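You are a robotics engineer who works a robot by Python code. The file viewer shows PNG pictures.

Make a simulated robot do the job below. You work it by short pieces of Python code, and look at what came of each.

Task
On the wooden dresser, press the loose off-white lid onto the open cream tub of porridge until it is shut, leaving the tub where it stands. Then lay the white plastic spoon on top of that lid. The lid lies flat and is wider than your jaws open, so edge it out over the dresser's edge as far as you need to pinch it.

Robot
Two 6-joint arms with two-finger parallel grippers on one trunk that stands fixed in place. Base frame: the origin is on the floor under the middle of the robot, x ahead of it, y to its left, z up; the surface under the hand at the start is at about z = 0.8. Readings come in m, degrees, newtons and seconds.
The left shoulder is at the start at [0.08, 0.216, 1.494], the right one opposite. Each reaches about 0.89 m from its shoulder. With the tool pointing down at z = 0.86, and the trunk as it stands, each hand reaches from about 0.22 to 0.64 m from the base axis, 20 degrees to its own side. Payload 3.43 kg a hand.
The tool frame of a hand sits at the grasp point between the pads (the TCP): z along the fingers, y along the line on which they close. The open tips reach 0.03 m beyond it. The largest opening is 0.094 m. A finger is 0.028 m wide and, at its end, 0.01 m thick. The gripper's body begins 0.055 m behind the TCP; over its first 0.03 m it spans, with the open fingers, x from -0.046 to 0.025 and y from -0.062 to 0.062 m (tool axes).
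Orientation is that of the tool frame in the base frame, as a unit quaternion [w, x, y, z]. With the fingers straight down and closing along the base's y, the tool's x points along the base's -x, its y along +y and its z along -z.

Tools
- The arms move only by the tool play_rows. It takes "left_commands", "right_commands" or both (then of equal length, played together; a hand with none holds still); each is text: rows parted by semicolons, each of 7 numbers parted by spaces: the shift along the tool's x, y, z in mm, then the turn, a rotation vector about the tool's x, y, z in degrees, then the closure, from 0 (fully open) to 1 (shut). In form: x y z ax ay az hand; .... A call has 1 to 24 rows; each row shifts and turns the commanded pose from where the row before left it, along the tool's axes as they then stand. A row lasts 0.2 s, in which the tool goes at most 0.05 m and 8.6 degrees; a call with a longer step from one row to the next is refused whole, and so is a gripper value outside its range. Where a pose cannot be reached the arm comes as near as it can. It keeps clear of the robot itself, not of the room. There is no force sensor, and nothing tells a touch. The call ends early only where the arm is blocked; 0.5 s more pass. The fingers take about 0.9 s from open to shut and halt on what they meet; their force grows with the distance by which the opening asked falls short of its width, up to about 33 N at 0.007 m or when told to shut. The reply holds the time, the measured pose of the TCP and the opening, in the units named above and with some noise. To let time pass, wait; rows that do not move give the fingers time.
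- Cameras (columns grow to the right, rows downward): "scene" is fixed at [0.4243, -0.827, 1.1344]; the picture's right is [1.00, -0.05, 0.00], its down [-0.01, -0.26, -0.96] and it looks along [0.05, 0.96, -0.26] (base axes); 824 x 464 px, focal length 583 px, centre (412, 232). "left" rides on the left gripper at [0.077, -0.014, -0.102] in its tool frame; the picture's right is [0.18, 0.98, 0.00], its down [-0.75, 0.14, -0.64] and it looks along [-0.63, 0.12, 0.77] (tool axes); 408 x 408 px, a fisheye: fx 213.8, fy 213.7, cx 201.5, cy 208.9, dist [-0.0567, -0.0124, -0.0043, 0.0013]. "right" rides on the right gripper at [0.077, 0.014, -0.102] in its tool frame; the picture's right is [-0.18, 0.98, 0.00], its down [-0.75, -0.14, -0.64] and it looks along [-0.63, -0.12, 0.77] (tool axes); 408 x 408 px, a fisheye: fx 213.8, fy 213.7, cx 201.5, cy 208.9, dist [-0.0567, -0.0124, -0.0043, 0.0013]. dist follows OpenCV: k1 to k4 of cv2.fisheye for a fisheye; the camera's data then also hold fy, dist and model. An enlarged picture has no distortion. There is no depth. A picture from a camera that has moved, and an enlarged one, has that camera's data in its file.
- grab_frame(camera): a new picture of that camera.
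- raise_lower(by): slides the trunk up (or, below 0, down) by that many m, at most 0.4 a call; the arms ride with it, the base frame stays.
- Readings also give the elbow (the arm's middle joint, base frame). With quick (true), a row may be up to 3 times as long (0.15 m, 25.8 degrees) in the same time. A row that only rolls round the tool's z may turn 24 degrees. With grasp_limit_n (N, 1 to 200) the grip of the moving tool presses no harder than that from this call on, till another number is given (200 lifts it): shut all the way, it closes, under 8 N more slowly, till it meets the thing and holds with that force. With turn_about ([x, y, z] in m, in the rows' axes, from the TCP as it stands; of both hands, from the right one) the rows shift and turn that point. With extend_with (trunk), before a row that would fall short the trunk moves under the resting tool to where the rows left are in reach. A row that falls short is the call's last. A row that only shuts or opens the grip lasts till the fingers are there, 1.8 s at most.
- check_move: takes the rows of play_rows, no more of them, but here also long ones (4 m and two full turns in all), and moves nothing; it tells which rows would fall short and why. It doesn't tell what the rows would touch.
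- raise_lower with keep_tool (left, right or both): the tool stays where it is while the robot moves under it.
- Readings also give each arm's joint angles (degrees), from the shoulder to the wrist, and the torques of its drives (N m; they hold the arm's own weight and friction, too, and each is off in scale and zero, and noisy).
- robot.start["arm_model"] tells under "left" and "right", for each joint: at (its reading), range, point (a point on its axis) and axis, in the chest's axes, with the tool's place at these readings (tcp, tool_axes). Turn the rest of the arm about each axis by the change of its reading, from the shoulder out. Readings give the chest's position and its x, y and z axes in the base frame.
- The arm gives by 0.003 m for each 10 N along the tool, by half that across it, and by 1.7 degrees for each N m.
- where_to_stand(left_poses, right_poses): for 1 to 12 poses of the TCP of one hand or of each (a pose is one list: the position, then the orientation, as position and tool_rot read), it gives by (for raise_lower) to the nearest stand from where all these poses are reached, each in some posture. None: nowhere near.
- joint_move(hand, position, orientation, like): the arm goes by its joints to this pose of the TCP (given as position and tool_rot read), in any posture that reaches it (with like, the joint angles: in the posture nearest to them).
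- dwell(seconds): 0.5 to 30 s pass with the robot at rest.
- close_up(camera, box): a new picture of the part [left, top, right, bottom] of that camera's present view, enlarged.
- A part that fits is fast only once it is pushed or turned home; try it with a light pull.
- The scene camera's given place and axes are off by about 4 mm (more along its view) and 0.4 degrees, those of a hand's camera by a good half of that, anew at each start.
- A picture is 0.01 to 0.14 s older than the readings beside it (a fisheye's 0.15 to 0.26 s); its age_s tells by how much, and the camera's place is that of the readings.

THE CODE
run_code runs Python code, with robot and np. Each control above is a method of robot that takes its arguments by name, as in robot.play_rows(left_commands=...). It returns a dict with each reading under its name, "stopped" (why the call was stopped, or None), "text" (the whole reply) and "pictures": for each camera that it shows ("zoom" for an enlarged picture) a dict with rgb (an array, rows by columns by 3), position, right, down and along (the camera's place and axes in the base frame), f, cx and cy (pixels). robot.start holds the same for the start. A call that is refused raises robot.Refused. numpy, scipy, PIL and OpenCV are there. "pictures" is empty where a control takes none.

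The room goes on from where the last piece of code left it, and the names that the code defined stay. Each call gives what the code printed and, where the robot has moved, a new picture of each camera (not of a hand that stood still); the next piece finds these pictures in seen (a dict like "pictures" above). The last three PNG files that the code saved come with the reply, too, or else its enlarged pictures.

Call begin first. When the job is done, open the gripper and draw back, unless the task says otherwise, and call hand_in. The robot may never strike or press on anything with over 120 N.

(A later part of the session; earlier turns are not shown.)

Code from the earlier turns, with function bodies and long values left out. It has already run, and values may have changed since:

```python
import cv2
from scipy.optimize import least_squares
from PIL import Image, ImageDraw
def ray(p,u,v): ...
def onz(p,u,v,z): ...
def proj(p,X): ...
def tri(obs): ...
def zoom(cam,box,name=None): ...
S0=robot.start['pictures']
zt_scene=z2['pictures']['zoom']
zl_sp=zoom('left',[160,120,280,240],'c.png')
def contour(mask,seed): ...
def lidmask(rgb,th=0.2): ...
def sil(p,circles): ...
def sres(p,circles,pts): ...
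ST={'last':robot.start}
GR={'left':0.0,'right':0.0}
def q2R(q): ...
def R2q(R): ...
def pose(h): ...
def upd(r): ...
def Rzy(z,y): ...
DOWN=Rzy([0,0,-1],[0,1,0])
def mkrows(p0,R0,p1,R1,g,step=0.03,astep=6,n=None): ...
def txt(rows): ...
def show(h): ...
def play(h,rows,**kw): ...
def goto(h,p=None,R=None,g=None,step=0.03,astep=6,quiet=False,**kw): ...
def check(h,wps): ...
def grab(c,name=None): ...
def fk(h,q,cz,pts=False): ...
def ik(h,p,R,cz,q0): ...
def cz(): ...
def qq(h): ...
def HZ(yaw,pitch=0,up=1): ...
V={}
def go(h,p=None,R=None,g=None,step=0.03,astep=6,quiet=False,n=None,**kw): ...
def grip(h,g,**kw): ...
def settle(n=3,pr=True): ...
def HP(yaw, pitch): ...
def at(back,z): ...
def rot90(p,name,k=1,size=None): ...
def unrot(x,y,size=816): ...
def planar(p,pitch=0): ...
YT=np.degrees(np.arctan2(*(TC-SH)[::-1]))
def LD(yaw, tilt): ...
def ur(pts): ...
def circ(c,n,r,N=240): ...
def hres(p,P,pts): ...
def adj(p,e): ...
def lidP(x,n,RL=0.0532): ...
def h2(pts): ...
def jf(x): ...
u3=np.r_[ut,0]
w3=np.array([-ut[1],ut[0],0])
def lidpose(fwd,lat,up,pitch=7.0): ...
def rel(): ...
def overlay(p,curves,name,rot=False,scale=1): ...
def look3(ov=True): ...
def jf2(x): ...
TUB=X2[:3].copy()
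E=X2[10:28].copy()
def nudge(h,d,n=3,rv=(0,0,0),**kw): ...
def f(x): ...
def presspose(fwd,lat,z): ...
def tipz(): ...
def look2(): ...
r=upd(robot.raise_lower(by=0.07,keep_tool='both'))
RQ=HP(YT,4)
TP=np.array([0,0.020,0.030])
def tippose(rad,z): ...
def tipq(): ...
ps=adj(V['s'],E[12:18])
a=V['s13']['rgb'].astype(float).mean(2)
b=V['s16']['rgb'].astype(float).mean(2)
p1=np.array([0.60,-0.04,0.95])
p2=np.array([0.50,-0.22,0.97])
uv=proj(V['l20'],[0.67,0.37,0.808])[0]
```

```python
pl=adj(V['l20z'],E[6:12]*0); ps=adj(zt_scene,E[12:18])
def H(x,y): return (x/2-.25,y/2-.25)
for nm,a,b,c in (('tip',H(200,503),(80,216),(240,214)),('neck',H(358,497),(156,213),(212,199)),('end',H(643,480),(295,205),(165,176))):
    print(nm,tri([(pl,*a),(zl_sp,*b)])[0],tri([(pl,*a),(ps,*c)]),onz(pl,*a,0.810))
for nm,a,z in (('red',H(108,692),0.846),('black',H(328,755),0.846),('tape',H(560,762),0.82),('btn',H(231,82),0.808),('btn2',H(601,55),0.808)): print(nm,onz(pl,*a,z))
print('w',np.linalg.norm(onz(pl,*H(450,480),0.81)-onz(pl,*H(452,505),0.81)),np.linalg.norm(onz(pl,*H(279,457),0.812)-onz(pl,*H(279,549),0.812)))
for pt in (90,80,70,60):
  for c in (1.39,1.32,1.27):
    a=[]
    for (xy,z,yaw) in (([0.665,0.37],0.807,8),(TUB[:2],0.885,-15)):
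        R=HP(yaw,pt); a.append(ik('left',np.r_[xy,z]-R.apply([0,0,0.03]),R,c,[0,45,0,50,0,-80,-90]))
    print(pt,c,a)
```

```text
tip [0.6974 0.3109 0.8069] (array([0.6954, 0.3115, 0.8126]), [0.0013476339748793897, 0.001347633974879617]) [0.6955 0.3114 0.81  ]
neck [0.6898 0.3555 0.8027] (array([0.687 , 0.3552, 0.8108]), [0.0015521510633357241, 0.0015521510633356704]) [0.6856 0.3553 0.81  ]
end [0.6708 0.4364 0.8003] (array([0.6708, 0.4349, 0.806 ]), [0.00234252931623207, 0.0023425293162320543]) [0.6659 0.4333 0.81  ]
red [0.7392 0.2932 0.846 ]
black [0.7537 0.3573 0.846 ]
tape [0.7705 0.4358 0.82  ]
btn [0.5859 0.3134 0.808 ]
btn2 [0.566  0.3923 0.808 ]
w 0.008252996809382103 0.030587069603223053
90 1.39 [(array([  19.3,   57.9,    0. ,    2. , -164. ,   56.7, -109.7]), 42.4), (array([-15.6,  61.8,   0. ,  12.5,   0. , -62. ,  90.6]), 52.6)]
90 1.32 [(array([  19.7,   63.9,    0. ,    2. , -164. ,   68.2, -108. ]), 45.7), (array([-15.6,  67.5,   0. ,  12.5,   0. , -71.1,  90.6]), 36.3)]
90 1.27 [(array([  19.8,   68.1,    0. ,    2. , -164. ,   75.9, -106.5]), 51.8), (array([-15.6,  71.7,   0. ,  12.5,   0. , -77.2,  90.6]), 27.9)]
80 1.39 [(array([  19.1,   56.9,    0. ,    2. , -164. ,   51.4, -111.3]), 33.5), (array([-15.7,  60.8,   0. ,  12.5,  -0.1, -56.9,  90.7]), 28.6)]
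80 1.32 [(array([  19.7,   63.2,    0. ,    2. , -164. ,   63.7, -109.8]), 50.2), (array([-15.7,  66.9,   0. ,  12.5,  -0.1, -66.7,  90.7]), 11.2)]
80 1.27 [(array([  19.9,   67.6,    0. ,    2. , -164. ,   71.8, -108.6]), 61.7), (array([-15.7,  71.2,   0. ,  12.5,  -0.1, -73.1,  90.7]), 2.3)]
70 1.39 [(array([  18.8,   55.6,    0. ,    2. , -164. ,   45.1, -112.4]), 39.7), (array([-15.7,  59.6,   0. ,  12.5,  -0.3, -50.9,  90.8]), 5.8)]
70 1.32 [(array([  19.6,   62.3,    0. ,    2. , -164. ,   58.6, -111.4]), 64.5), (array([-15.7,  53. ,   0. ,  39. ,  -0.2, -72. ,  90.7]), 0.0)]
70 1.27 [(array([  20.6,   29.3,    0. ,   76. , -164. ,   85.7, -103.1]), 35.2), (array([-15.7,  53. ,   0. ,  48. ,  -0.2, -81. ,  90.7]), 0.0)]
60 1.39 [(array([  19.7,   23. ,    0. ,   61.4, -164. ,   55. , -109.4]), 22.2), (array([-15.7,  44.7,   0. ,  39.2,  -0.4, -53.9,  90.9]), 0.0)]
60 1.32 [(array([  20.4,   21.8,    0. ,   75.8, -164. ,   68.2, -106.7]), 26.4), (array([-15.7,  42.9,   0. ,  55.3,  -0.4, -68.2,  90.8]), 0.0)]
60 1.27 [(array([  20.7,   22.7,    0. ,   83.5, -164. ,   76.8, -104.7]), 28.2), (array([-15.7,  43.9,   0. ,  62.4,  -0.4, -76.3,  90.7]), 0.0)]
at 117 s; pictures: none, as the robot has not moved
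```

```python
A=np.array([0.6955,0.3113]);Bn=np.array([0.668,0.4345]);sa=(Bn-A)/np.linalg.norm(Bn-A)
HD=np.degrees(np.arctan2(-sa[1],-sa[0]));G=A+sa*0.064;print(HD,G)
RG=LD(HD,10)
def tcp_for(xy,z,R): return np.r_[xy,z]-R.apply([0,0,0.03])
for c in (1.28,1.25,1.22):
    print(c,ik('left',tcp_for(G,0.808,RG),RG,c,[15,50,0,45,0,-95,-90]),ik('left',tcp_for(G,0.90,RG),RG,c,[15,50,0,45,0,-95,-90]))
    for tl in (10,13):
        R=LD(-15,tl);print('   ',tl,ik('left',tcp_for(TUB[:2]-0.013*np.array([0.966,-0.259]),0.885,R),R,c,[-15,60,0,35,0,-80,0]))
pr=np.array([0.60,-0.28,1.12]); print(ik('right',pr,planar(pr,15),1.25,qq('right')),check('right',[(pr,planar(pr,15))]))
```

```text
-77.41703750592309 [0.6816 0.3738]
1.28 (array([ 18.5,  52.2,   0. ,  35.7,   9.9, -89. , -96.1]), 0.0) (array([  18.5,   52.1,    0. ,   52.6,   10.3, -105.5,  -93.2]), 0.0)
    10 (array([-15.7,  62.5,   0. ,  28.9,  -0.1, -81.4,   0.7]), 0.0)
    13 (array([-15.7,  57.4,   0. ,  38.9,  -0.1, -83.3,   0.7]), 0.0)
1.25 (array([ 18.5,  51.2,   0. ,  43.1,  10. , -95.3, -95. ]), 0.0) (array([  18.5,   53.3,    0. ,   55.5,   10.6, -109.6,  -92.4]), 0.0)
    10 (array([-15.7,  61.9,   0. ,  35.4,  -0.1, -87.4,   0.7]), 0.0)
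    13 (array([-15.7,  57.7,   0. ,  43.6,  -0.1, -88.3,   0.7]), 0.0)
1.22 (array([  18.5,   51.3,    0. ,   48.4,   10.1, -100.5,  -94.1]), 0.0) (array([  18.5,   55. ,    0. ,   57.7,   10.8, -113.4,  -91.6]), 0.0)
    10 (array([-15.7,  62.5,   0. ,  39.6,  -0.1, -92.1,   0.6]), 0.0)
    13 (array([-15.7,  58.8,   0. ,  46.9,  -0.1, -92.6,   0.7]), 0.0)
(array([  7.1,  16.7,   0. , 134.2,   0. , -75.9, -90. ]), 0.0) every row is in reach
at 117 s; pictures: scene
```

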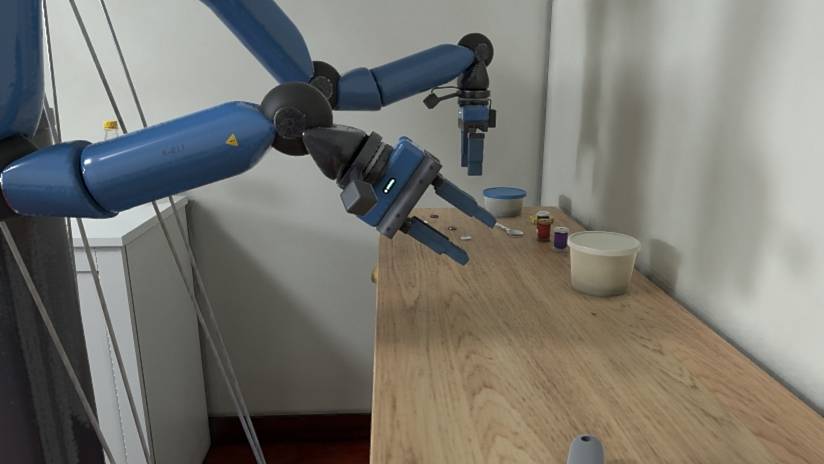

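```python
goto('right',pr,planar(pr,15),step=0.03)
ph=tcp_for([0.668,0.374],0.90,RG); print(check('left',[(ph,RG)]))
goto('left',ph,RG,g=0.68,step=0.02,astep=6)
r=upd(robot.raise_lower(by=1.27-cz(),keep_tool='both')); print(r['stopped'],cz()); show('right')
goto('left',tcp_for(G,0.845,RG),RG,step=0.015)
robot.dwell(seconds=0.5)
V['l21']=zoom('left',[135,70,275,210]);Image.fromarray(V['l21']['rgb']).resize((816,816),Image.BICUBIC).save('b.png')
V['s21']=zoom('scene',[450,180,588,258],'a.png')
```

```text
right p [ 0.5987 -0.2794  1.1203] z [ 0.958 -0.117 -0.262] y [-0.26   0.03  -0.965] w 0.0396 q [6.8, 0.7, 0.0, 123.6, -0.4, -49.4, -89.8] tq [-0.62, 9.35, -0.63, 8.9, -0.15, 1.44, -0.01]
every row is in reach
left p [0.6663 0.3789 0.9288] z [ 0.039 -0.174 -0.984] y [0.976 0.217 0.   ] w 0.0295 q [19.0, 48.2, 0.0, 40.8, 10.2, -90.2, -96.6] tq [0.86, 18.97, -0.45, 8.59, 0.36, 0.02, -0.01]
None 1.2723
right p [ 0.5983 -0.2795  1.1203] z [ 0.958 -0.119 -0.26 ] y [-0.259  0.026 -0.966] w 0.0396 q [6.8, 13.4, 0.0, 133.5, -0.3, -72.0, -90.0] tq [-0.12, 12.31, -0.41, 6.4, -0.05, 1.46, -0.2]
left p [0.6809 0.378  0.8752] z [ 0.038 -0.166 -0.985] y [0.976 0.219 0.001] w 0.0295 q [18.4, 51.2, 0.0, 46.1, 9.9, -98.1, -94.5] tq [0.86, 19.41, -0.33, 8.6, 0.18, -0.04, 0.0]
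at 126 s; pictures: scene, right, left, b.png, a.png
```

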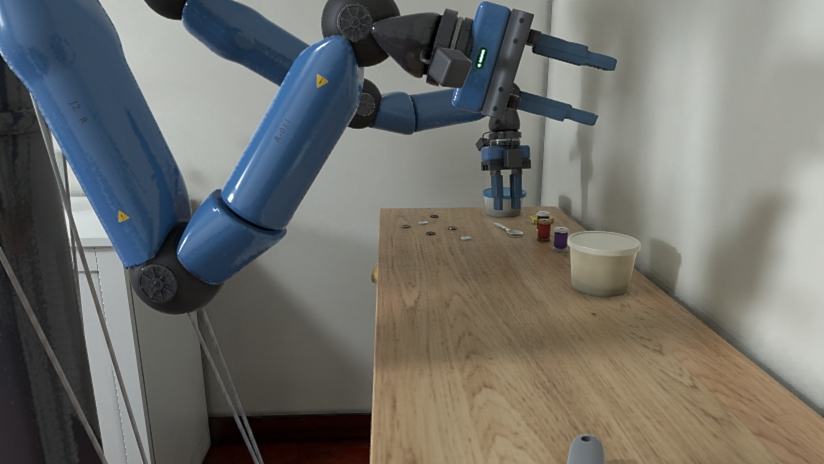

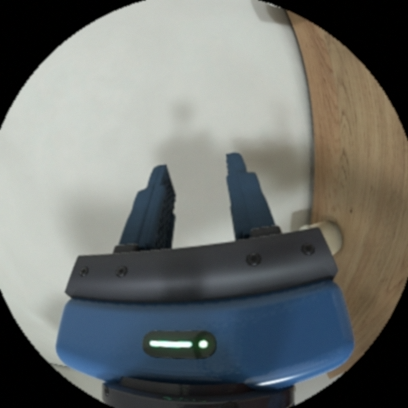

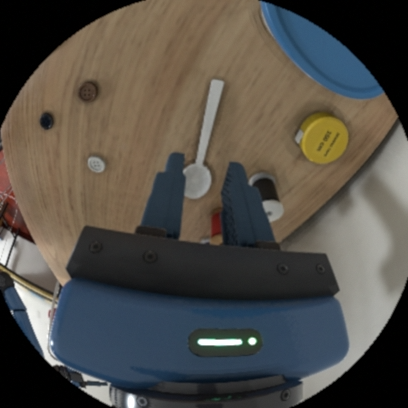

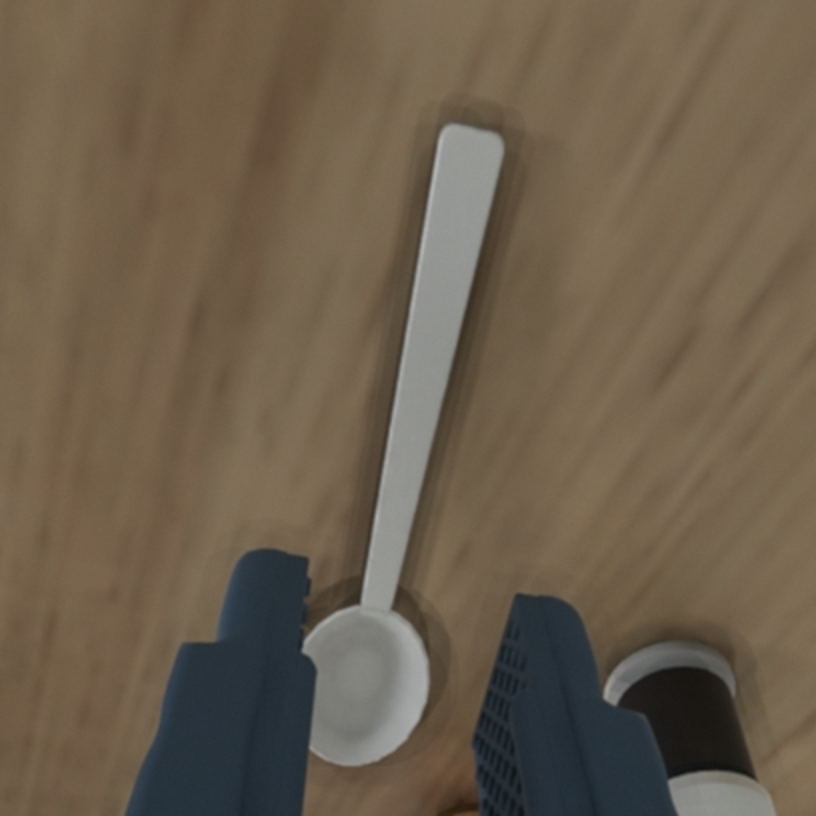

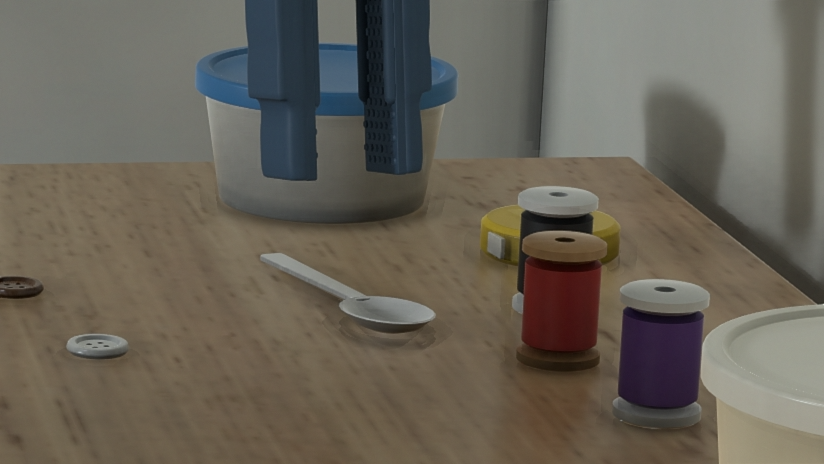

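```python
p21=V['l21']
pts={}
for nm,a,b,z in (('end',H(473,127),H(643,480),0.807),('neck',H(376,608),H(358,497),0.811),('tip',H(352,766),H(200,503),0.812)):
    pts[nm]=onz(p21,*a,z);print(nm,pts[nm],tri([(p21,*a),(V['l20z'],*b)]))
# finger corners as a check of the camera mount
p,R=pose('left')
for yy,uv in ((-0.01475,H(305,558)),(0.01475,H(516,595))):
    d=R.inv().apply(ray(p21,*uv));o=R.inv().apply(p21['position']-p);t=(0.03-o[2])/d[2];print(yy,o+t*d)
sa=(pts['end']-pts['tip'])[:2];sa/=np.linalg.norm(sa);HD=np.degrees(np.arctan2(-sa[1],-sa[0]));G=pts['neck'][:2]+sa*0.019;print(HD,G)
RG=LD(HD,10)
goto('left',tcp_for(G,0.820,RG),RG,g=0.74,step=0.008)
robot.dwell(seconds=0.5)
V['l22']=zoom('left',[145,90,265,210]);Image.fromarray(V['l22']['rgb']).resize((816,816),Image.BICUBIC).save('b.png')
V['s22']=zoom('scene',[450,180,588,258],'a.png')
```

```text
end [0.6689 0.4342 0.807 ] (array([0.6686, 0.4344, 0.8061]), [0.0005645787607643464, 0.0005645787607643393])
neck [0.6871 0.3559 0.811 ] (array([0.6869, 0.3551, 0.8091]), [0.0007018825453621715, 0.0007018825453619739])
tip [0.6992 0.3122 0.812 ] (array([0.6985, 0.3105, 0.8088]), [0.0018496469815393194, 0.0018496469815389878])
-0.01475 [ 0.014 -0.014  0.03 ]
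0.01475 [0.0138 0.0188 0.03  ]
-76.0702930992608 [0.6825 0.3743]
left p [0.6815 0.3793 0.8502] z [ 0.037 -0.166 -0.985] y [ 0.972  0.235 -0.003] w 0.0245 q [18.5, 51.8, 0.0, 40.3, 9.8, -93.1, -94.4] tq [0.73, 19.85, -0.42, 8.36, 0.22, 0.03, -0.04]
at 128 s; pictures: scene, left, b.png, a.png
```

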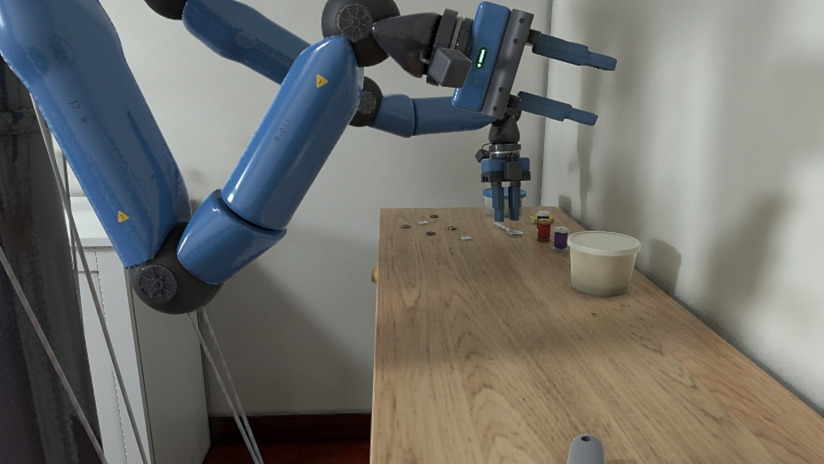

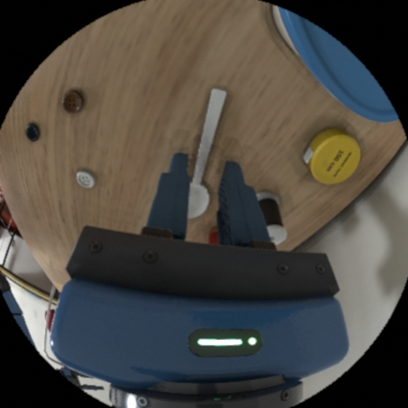

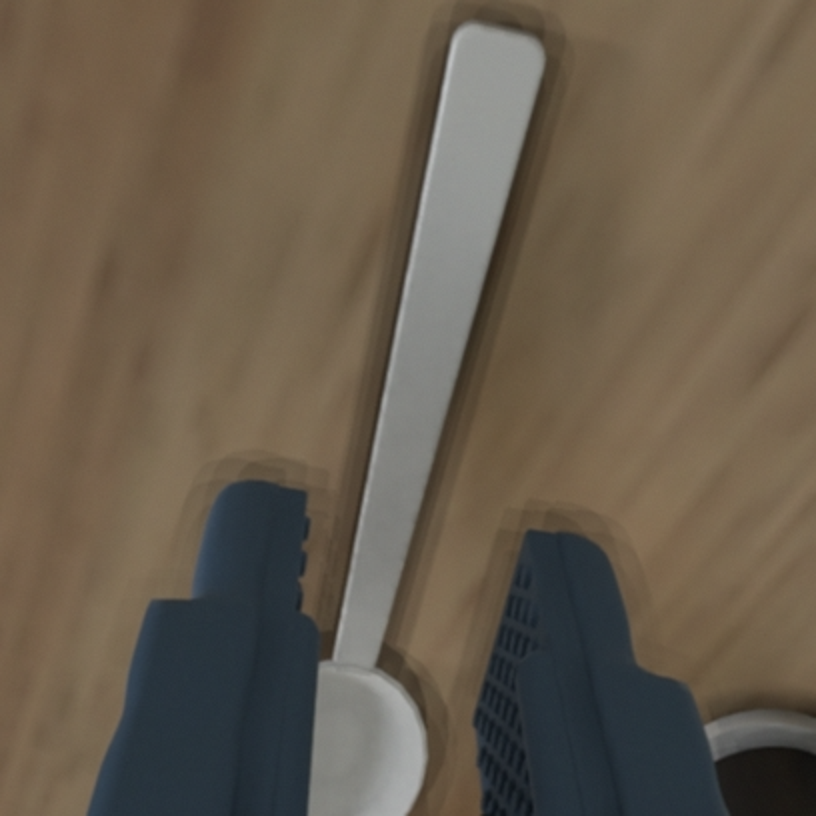

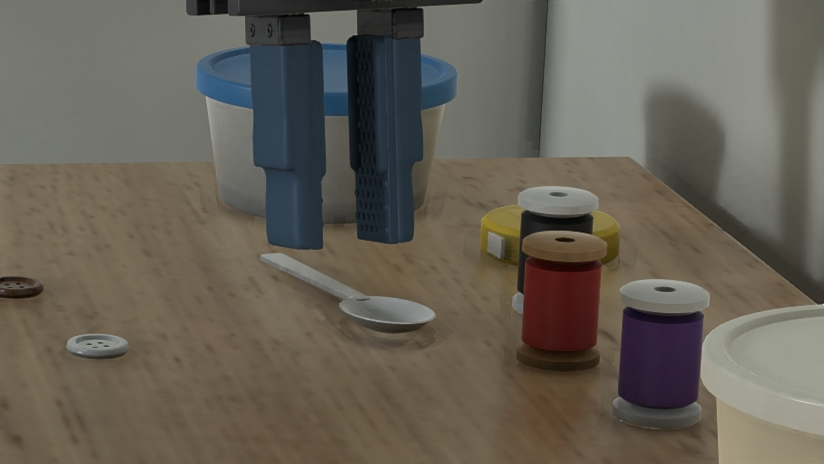

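```python
yv=RG.apply([0,1,0])
nudge('left',-yv*0.0025+[0,0,-0.007],n=3)
z0=pose('left')[0][2]; tot=0
for i in range(7):
    p,R=pose('left'); play('left',mkrows(p,R,p+[0,0,-0.0015],R,GR['left'],n=1)); tot+=0.0015
    p=pose('left')[0]; tq=ST['last']['left_joint torques']
    print(round(tot,4),p,'lag',round((p[2]-(z0-tot))*1000,1),tq)
    if p[2]-(z0-tot)>0.0022 or tq[1]<17.3: break
robot.dwell(seconds=0.5)
V['l22']=zoom('left',[145,90,265,210]);Image.fromarray(V['l22']['rgb']).resize((816,816),Image.BICUBIC).save('b.png')
V['s22']=zoom('scene',[450,180,588,258],'a.png')
```

```text
left p [0.6799 0.3808 0.8411] z [ 0.036 -0.167 -0.985] y [ 0.972  0.235 -0.005] w 0.0245 q [18.5, 51.4, 0.0, 39.6, 9.8, -92.1, -94.7] tq [0.57, 20.22, -0.33, 8.23, 0.25, 0.13, -0.08]
   moved mm [-1.6  1.5 -9.1]
0.0015 [0.6796 0.3799 0.8409] lag 1.3 [0.95, 19.98, -0.35, 8.24, 0.25, 0.07, -0.04]
0.003 [0.6805 0.3786 0.8388] lag 0.7 [0.75, 20.12, -0.27, 8.48, 0.25, 0.1, -0.08]
0.0045 [0.6798 0.3792 0.8372] lag 0.6 [0.74, 19.99, -0.45, 8.59, 0.25, 0.04, -0.04]
0.006 [0.6789 0.3801 0.8367] lag 1.6 [0.79, 20.13, -0.32, 8.33, 0.26, 0.11, -0.05]
0.0075 [0.68   0.3798 0.8358] lag 2.2 [0.78, 20.13, -0.4, 8.53, 0.25, 0.12, -0.05]
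0.009 [0.68   0.3789 0.8339] lag 1.8 [0.97, 19.72, -0.38, 7.94, 0.25, 0.12, -0.07]
0.0105 [0.6792 0.3797 0.8317] lag 1.1 [1.14, 19.31, -0.36, 8.32, 0.11, -0.08, -0.02]
at 133 s; pictures: scene, left, b.png, a.png
```

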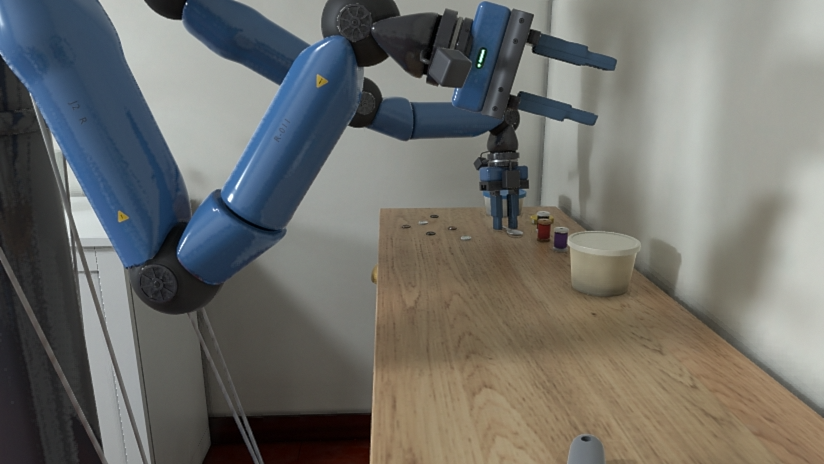

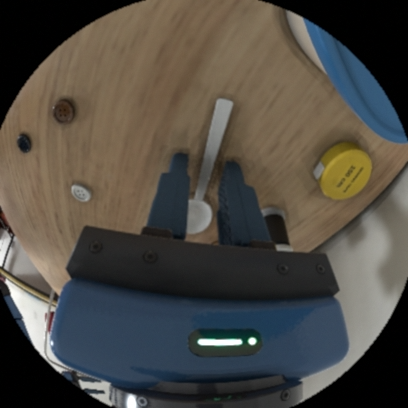

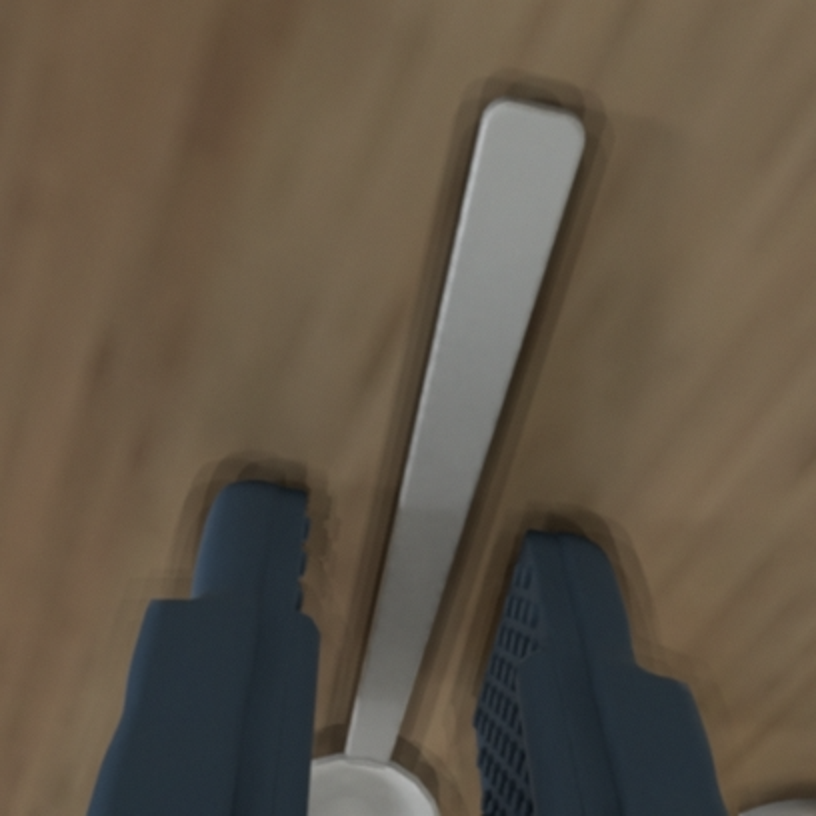

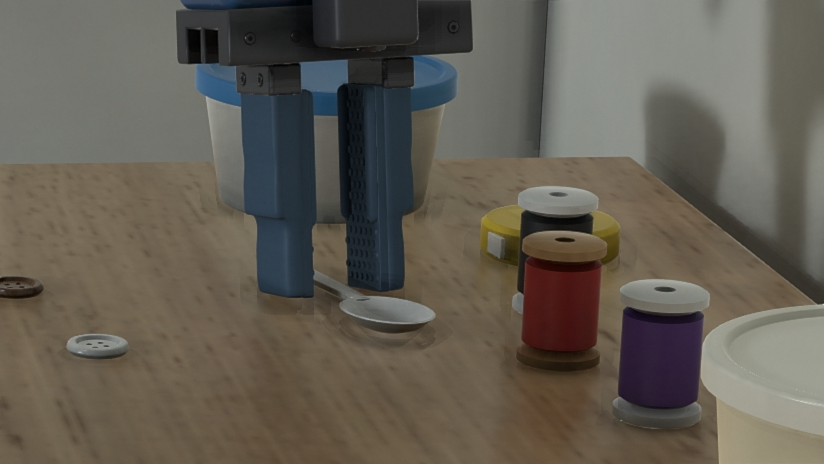

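```python
nudge('left',[0,0,0.0008],n=1)
grip('left',0.86)
grip('left',1.0,grasp_limit_n=12)
robot.dwell(seconds=0.5);show('left')
V['l23']=zoom('left',[145,90,265,210]);Image.fromarray(V['l23']['rgb']).resize((816,816),Image.BICUBIC).save('c.png')
PG=pose('left')
nudge('left',[0,0,0.03],n=6)
robot.dwell(seconds=0.5)
V['l24']=zoom('left',[145,90,265,210]);Image.fromarray(V['l24']['rgb']).resize((816,816),Image.BICUBIC).save('b.png')
V['s24']=zoom('scene',[450,180,588,258],'a.png')
```

```text
left p [0.6791 0.3799 0.8321] z [ 0.037 -0.166 -0.985] y [ 0.972  0.235 -0.003] w 0.0245 q [18.5, 51.5, 0.0, 37.8, 9.8, -90.3, -94.9] tq [0.66, 20.3, -0.36, 8.25, 0.25, 0.05, -0.05]
   moved mm [-0.1  0.2  0.4]
width 0.0138
width 0.0063
left p [0.6794 0.3794 0.8319] z [ 0.033 -0.171 -0.985] y [ 0.972  0.235 -0.008] w 0.0063 q [18.6, 51.8, 0.0, 37.1, 10.0, -90.2, -95.0] tq [0.38, 19.76, -0.44, 8.14, 0.25, 0.07, -0.02]
left p [0.6788 0.3804 0.8628] z [ 0.033 -0.171 -0.985] y [ 0.972  0.235 -0.008] w 0.0063 q [18.6, 51.1, 0.0, 43.8, 10.1, -96.0, -94.0] tq [0.72, 19.35, -0.49, 8.65, 0.29, -0.03, -0.01]
   moved mm [-0.6  1.  30.9]
at 138 s; pictures: scene, left, c.png, b.png, a.png
```

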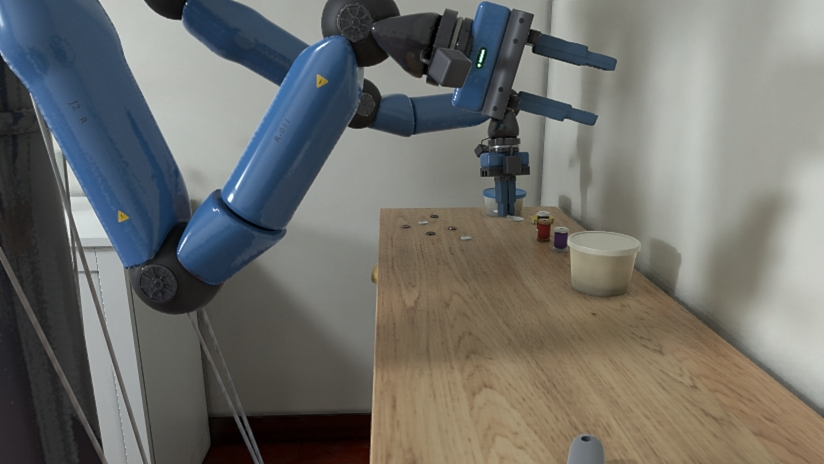

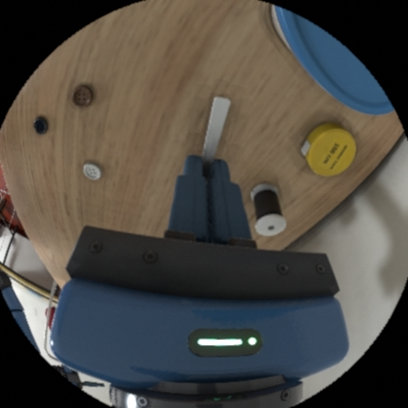

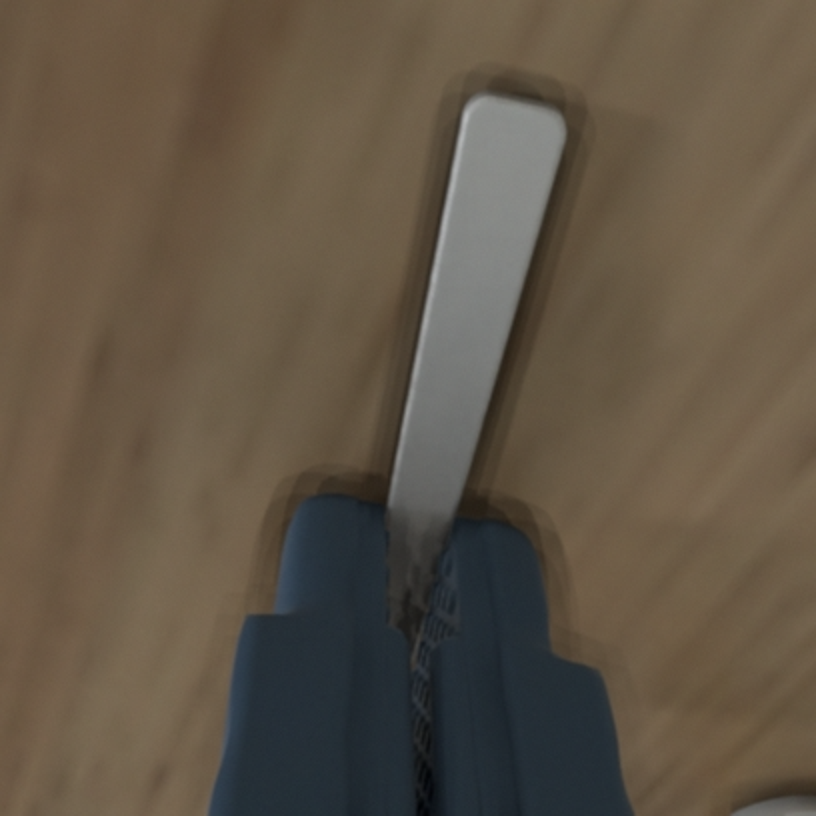

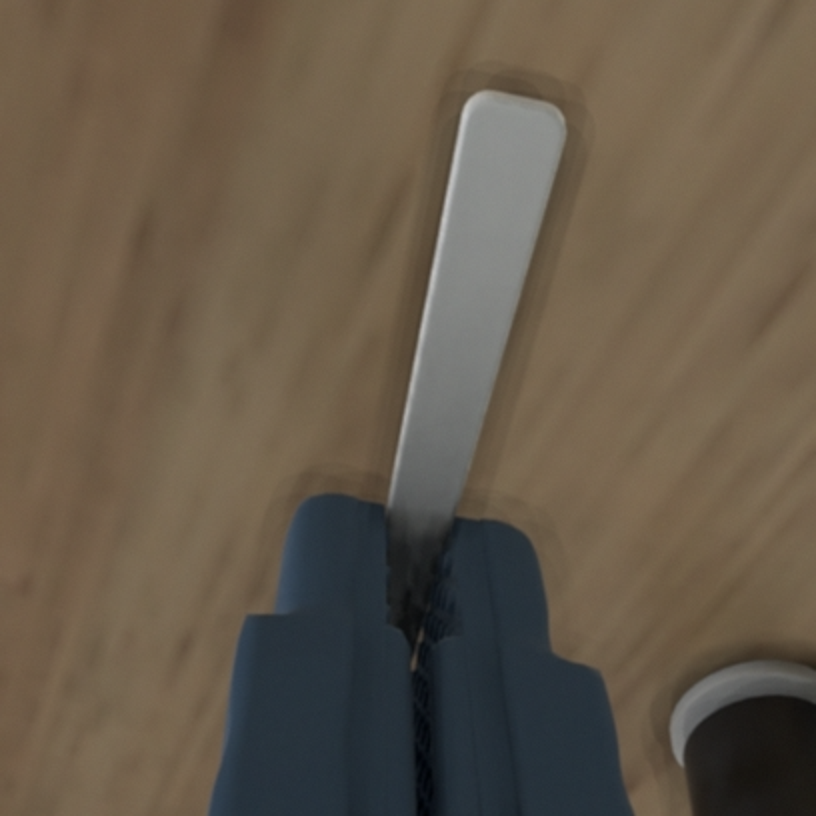

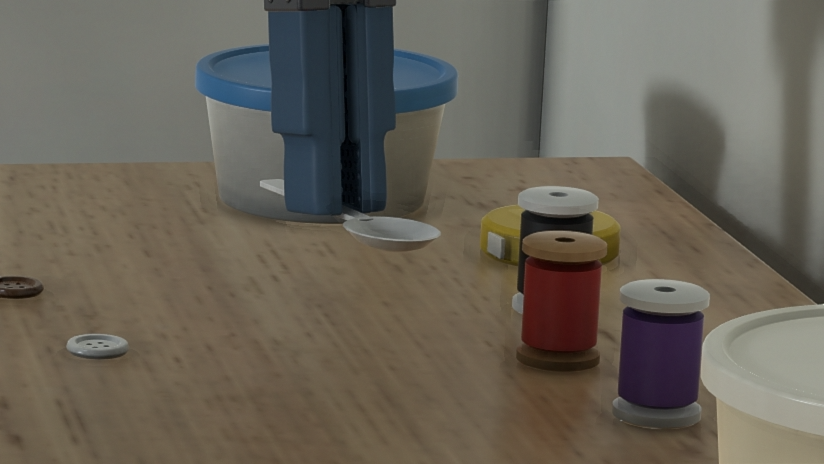

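```python
TUB2=TUB[:2]-[0.001,0.0]
hd=np.array([np.cos(np.radians(-15)),np.sin(np.radians(-15))]); RS=LD(-15,11); GS=TUB2-0.014*hd
w1=(tcp_for(G,0.905,RG),RG); R2=LD(-45,10.5); w2=(tcp_for([0.715,0.2],0.915,R2),R2); w3_=(tcp_for(GS,0.912,RS),RS)
print(check('left',[w1,w2,w3_,(tcp_for(GS,0.88,RS),RS)]))
for p,R in (w1,w2,w3_): goto('left',p,R,step=0.015,astep=4)
robot.dwell(seconds=0.5)
V['l25']=zoom('left',[120,80,300,260]);Image.fromarray(V['l25']['rgb']).resize((816,816),Image.BICUBIC).save('b.png')
V['s25']=zoom('scene',[530,195,678,278],'a.png')
```

```text
every row is in reach
left p [0.681  0.378  0.9356] z [ 0.046 -0.17  -0.984] y [0.97  0.241 0.004] w 0.006 q [18.5, 52.3, 0.0, 54.5, 10.6, -107.1, -91.4] tq [0.59, 19.75, -0.41, 8.0, 0.27, 0.12, -0.08]
left p [0.7114 0.2044 0.943 ] z [ 0.129 -0.127 -0.984] y [0.707 0.707 0.001] w 0.006 q [1.4, 48.8, 0.0, 63.0, 7.7, -104.3, -43.9] tq [0.9, 19.15, -0.36, 8.26, 0.1, 0.32, 0.01]
left p [0.7455 0.0293 0.9414] z [ 0.184 -0.05  -0.982] y [ 0.255  0.967 -0.001] w 0.006 q [-15.7, 59.8, 0.0, 40.7, -0.2, -89.4, 0.9] tq [0.82, 21.36, -0.33, 8.45, 0.1, 0.32, -0.09]
at 145 s; pictures: scene, left, b.png, a.png
```

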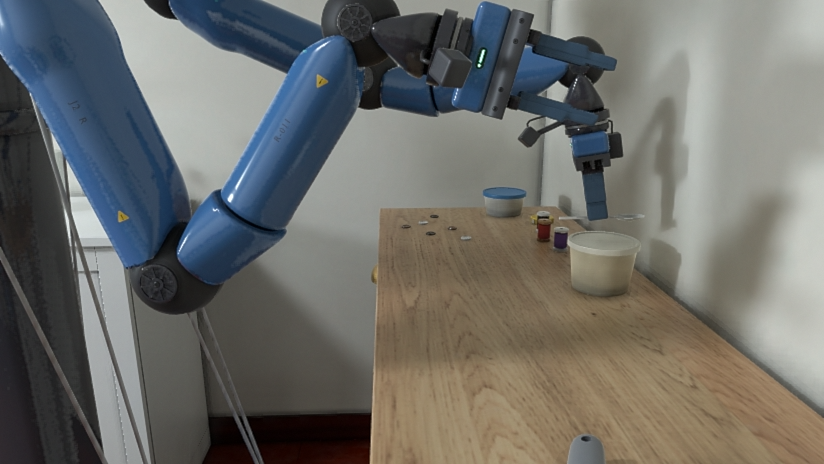

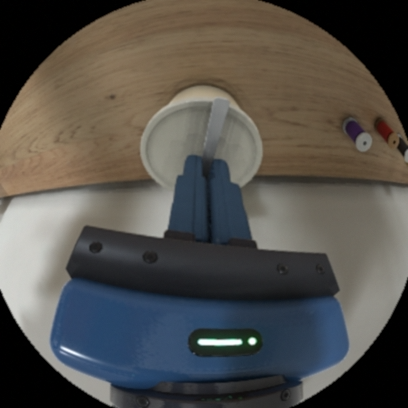

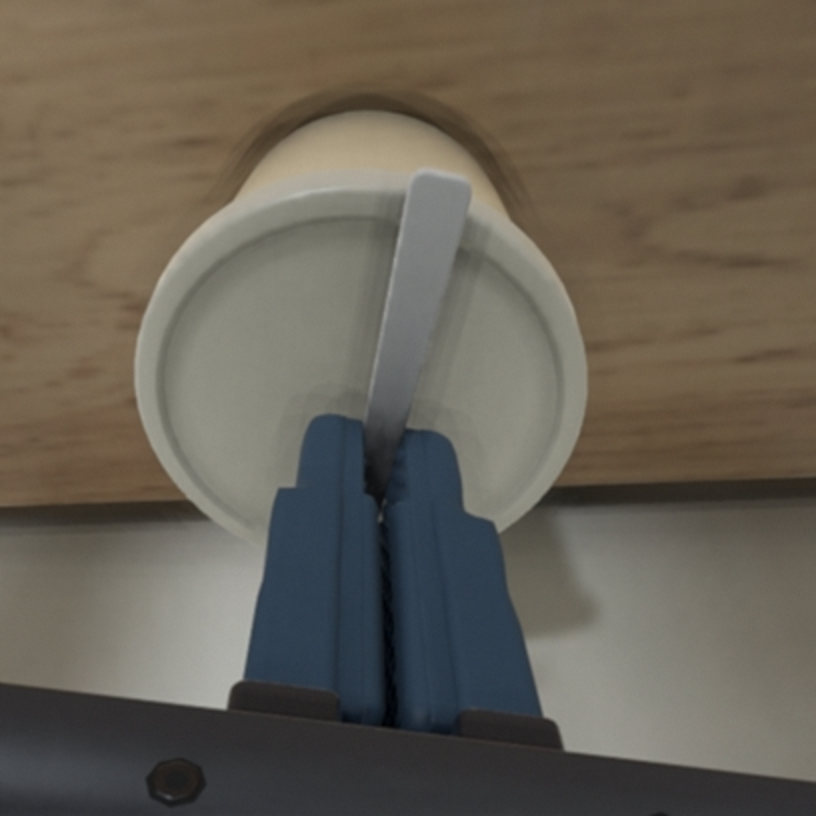

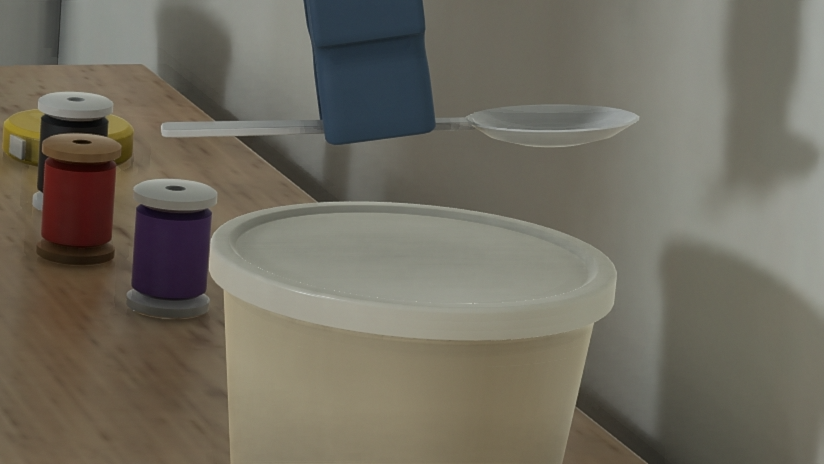

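```python
ps=adj(V['s25'],E[12:18]); p,R=pose('left'); tipc=p+R.apply([0,0,0.03]); lat=np.array([-hd[1],hd[0],0]); h3=np.r_[hd,0]
l25=h2([(135,370),(150,300),(200,228),(587,380),(570,300),(510,220),(560,480),(510,528),(170,475),(250,542),(350,170)])
r=least_squares(lambda x:hres(V['l25'],np.vstack(lidP(x,[0,0,1],0.0545)),l25),[0.763,0.024,0.872],x_scale=.001);print('lid (left cam)',r.x,r.fun.round(1))
LCn=r.x
s25=[(209,255),(617,285),(350,201),(480,340),(300,324),(560,235),(590,323)]
r=least_squares(lambda x:hres(ps,np.vstack(lidP([x[0],TUB[1],x[1]],[0,0,1],0.0545)),s25),[0.763,0.872],x_scale=.001);print('lid (scene)',r.x,r.fun.round(1))
Ls=np.array([r.x[0],TUB[1],r.x[1]])
for nm,uv in (('tip',(639,118)),('end',(162,130)),('bowlbot',(555,147)),('neck',(466,121)),('finger rear',(327,142)),('finger front',(434,130))):
    d=ray(ps,*uv);o=ps['position'];off=-0.01 if 'finger' in nm else 0;t=(off-(o-Ls)@lat)/(d@lat);Q=o+t*d;print(nm,((Q-Ls)@h3*1000).round(1),((Q[2]-Ls[2]-0.0093)*1000).round(1))
print('tip centre vs lid (left cam)',(tipc-LCn)@h3,(tipc-LCn)@lat,tipc[2]-LCn[2]-0.0093)
```

```text
lid (left cam) [0.7604 0.0261 0.8732] [ 1.2  0.6 -0.2  0.6 -0.7  0.   1.  -0.2 -0.7 -1.3 -0.6]
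lid (scene) [0.7633 0.8723] [ 0.3  2.8  1.4 -1.1  2.5 -2.9 -2.5]
tip 56.6 41.2
end -69.5 31.5
bowlbot 35.7 32.0
neck 11.8 38.1
finger rear -25.5 32.7
finger front 2.4 37.5
tip centre vs lid (left cam) -0.009497903989244317 -0.0008211618200710216 0.029469756852223836
at 145 s; pictures: none, as the robot has not moved
```

```python
nudge('left',-h3*0.007+[0,0,-0.010],n=3)
nudge('left',[0,0,-0.017],n=6)
robot.dwell(seconds=0.5)
V['l26']=zoom('left',[120,80,300,260]);Image.fromarray(V['l26']['rgb']).resize((816,816),Image.BICUBIC).save('b.png')
V['s26']=zoom('scene',[530,205,678,288],'a.png')
```

```text
left p [0.7384 0.0313 0.9323] z [ 0.184 -0.05  -0.982] y [ 0.257  0.966 -0.001] w 0.006 q [-15.7, 57.3, 0.0, 44.0, -0.1, -90.2, 0.8] tq [0.5, 20.96, -0.3, 9.05, 0.0, 0.25, -0.02]
   moved mm [-7.1  2.  -9.1]
left p [0.7395 0.031  0.9148] z [ 0.184 -0.05  -0.982] y [ 0.257  0.966 -0.001] w 0.006 q [-15.7, 57.3, 0.0, 40.8, -0.1, -87.0, 0.8] tq [0.76, 20.47, -0.39, 9.19, -0.01, 0.29, -0.04]
   moved mm [  1.1  -0.3 -17.5]
at 148 s; pictures: scene, left, b.png, a.png
```

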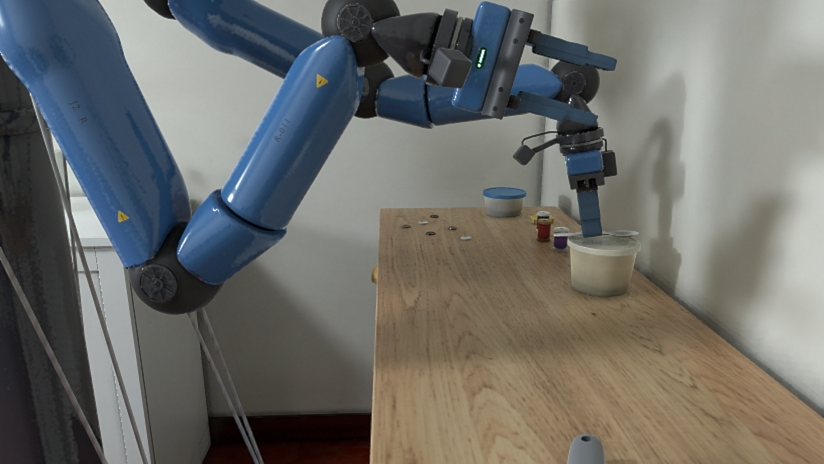

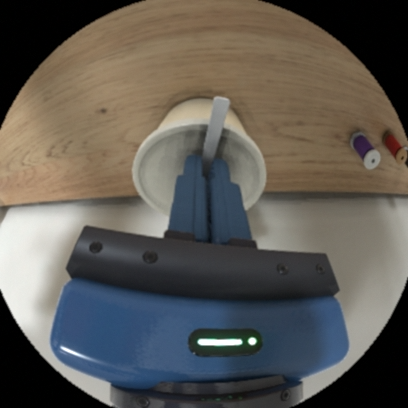

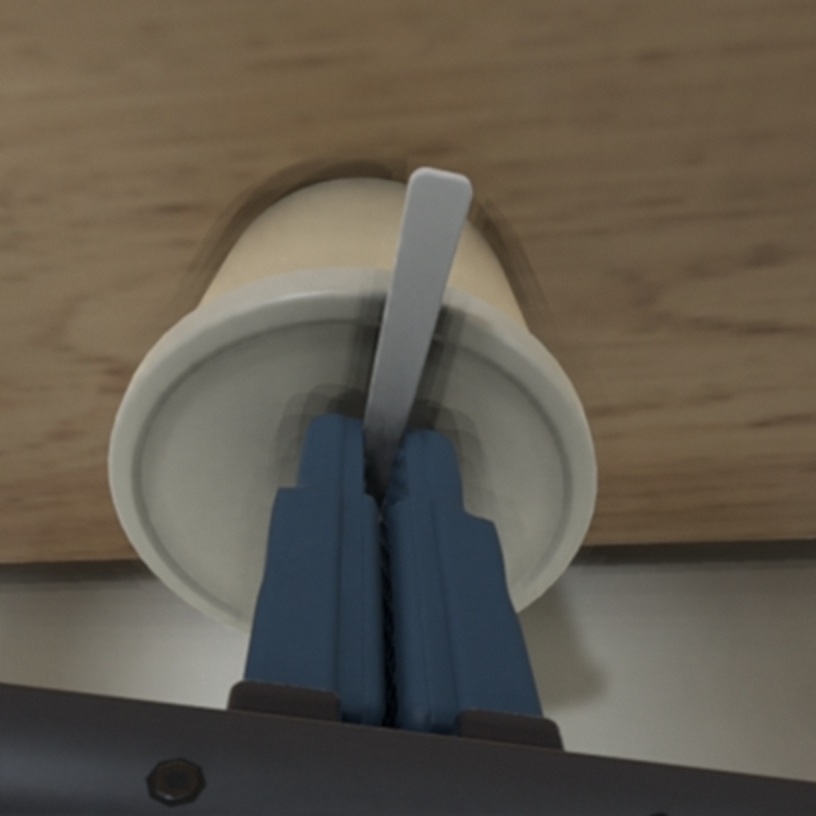

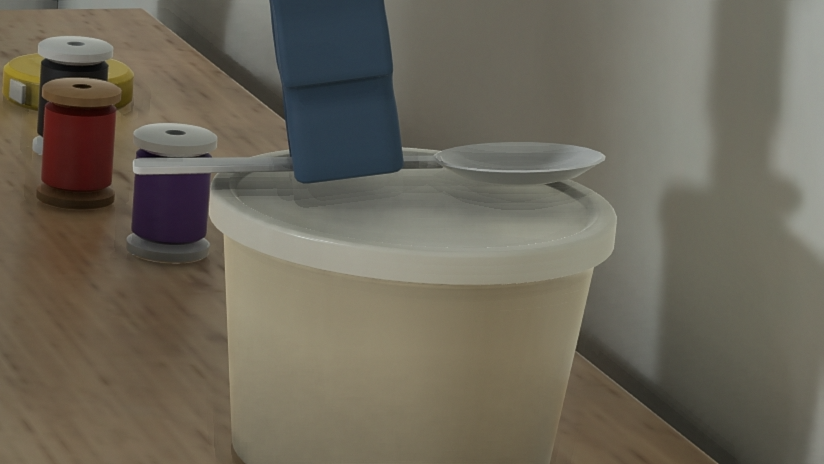

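```python
nudge('left',-lat*0.0035+h3*0.001,n=2)
nudge('left',[0,0,-0.004],n=4)
robot.dwell(seconds=0.5)
V['s27']=zoom('scene',[530,205,678,288],'a.png')
grip('left',0.87)
grip('left',0.75)
robot.dwell(seconds=0.5);show('left')
V['l28']=zoom('left',[120,80,300,260]);Image.fromarray(V['l28']['rgb']).resize((816,816),Image.BICUBIC).save('b.png')
V['s28']=zoom('scene',[530,205,678,288],'c.png')
```

```text
left p [0.7395 0.0291 0.916 ] z [ 0.184 -0.05  -0.982] y [ 0.257  0.966 -0.001] w 0.006 q [-15.9, 57.6, 0.0, 40.2, -0.2, -86.7, 1.0] tq [0.62, 20.98, -0.36, 8.85, 0.01, 0.28, -0.03]
   moved mm [ 0.  -1.9  1.2]
left p [0.7378 0.0284 0.9123] z [ 0.184 -0.05  -0.982] y [ 0.257  0.966 -0.001] w 0.006 q [-16.0, 57.5, 0.0, 39.7, -0.2, -86.1, 1.1] tq [1.05, 21.17, -0.36, 8.4, -0.01, 0.4, -0.07]
   moved mm [-1.7 -0.7 -3.7]
width 0.0123
width 0.023
left p [0.7381 0.0283 0.9123] z [ 0.182 -0.05  -0.982] y [ 0.257  0.966 -0.001] w 0.023 q [-16.0, 57.7, 0.0, 39.3, -0.2, -86.0, 1.1] tq [0.96, 20.45, -0.28, 8.67, -0.08, 0.33, -0.06]
at 152 s; pictures: scene, left, a.png, b.png, c.png
```

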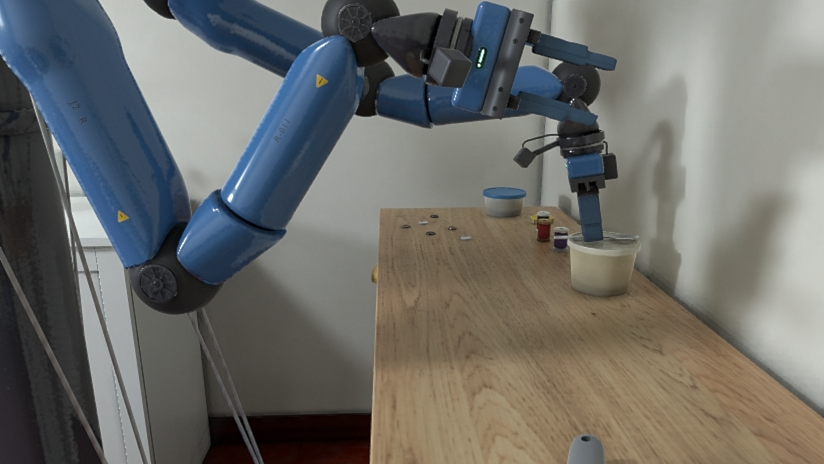

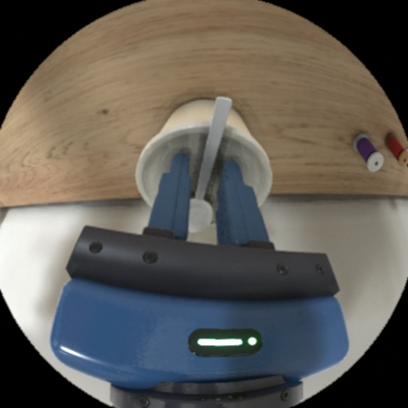

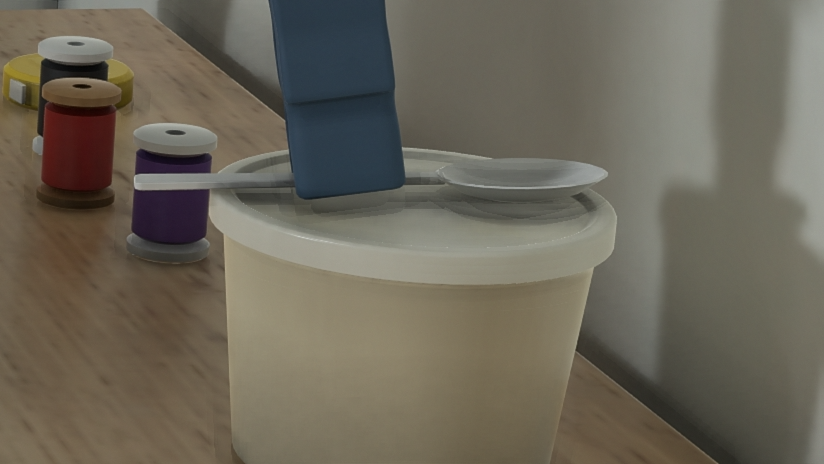

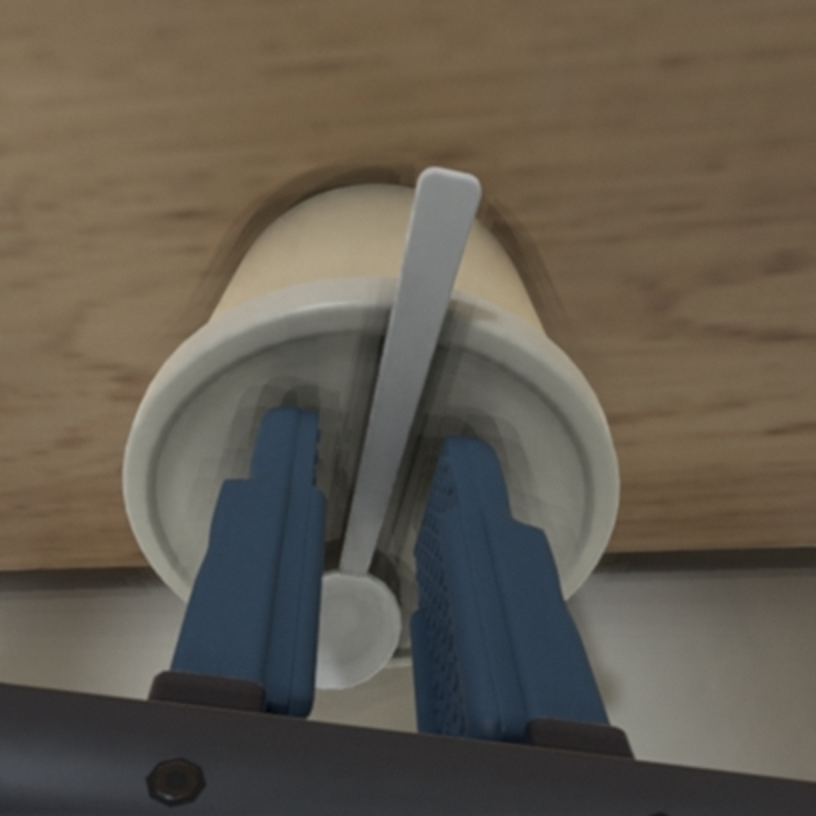

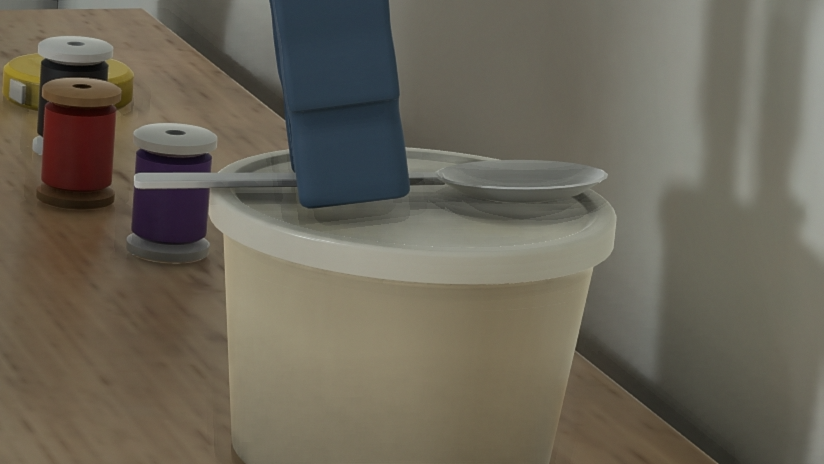

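```python
nudge('left',[0,0,0.05],n=6)
Rb=LD(-10,20)
print(check('left',[([0.70,0.06,0.99],Rb),([0.62,0.18,1.0],LD(-25,30))]))
goto('left',[0.70,0.06,0.99],Rb,g=0.0,step=0.02,astep=4)
robot.dwell(seconds=0.5)
f=grab('left');uv=proj(f,np.r_[TUB2,0.87])[0]
V['l29']=zoom('left',[uv[0]-65,uv[1]-70,uv[0]+65,uv[1]+60]);Image.fromarray(V['l29']['rgb']).resize((816,816),Image.BICUBIC).save('b.png')
goto('left',[0.62,0.18,1.0],LD(-25,30),step=0.02,astep=4)
grip('right',0.0)
robot.dwell(seconds=4)
V['s29']=zoom('scene',[530,210,688,300],'a.png')
fin=grab('scene')
a=S0['scene']['rgb'];b=fin['rgb']
Image.fromarray(np.vstack([a[170:330,370:680],b[170:330,370:680]])).resize((930,960),Image.BICUBIC).save('c.png')
```

```text
left p [0.7384 0.0287 0.9618] z [ 0.182 -0.052 -0.982] y [ 0.257  0.966 -0.003] w 0.023 q [-16.0, 58.7, 0.0, 46.3, -0.2, -93.9, 1.1] tq [0.49, 20.94, -0.33, 8.3, -0.05, 0.39, -0.01]
   moved mm [ 0.3  0.4 49.5]
every row is in reach
left p [0.6991 0.0579 0.9894] z [ 0.345 -0.054 -0.937] y [0.171 0.985 0.007] w 0.0937 q [-14.9, 44.6, 0.0, 78.3, -2.2, -102.5, 4.3] tq [0.62, 18.8, -0.33, 7.93, -0.15, 0.56, -0.04]
left p [0.6224 0.1819 1.0015] z [ 0.447 -0.214 -0.868] y [ 0.423  0.906 -0.005] w 0.0937 q [1.2, 28.4, 0.0, 108.5, 13.6, -109.4, -18.4] tq [0.85, 14.29, -0.4, 7.42, 0.12, 0.58, 0.01]
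width 0.0942
at 162 s; pictures: scene, right, left, b.png, a.png, c.png
```

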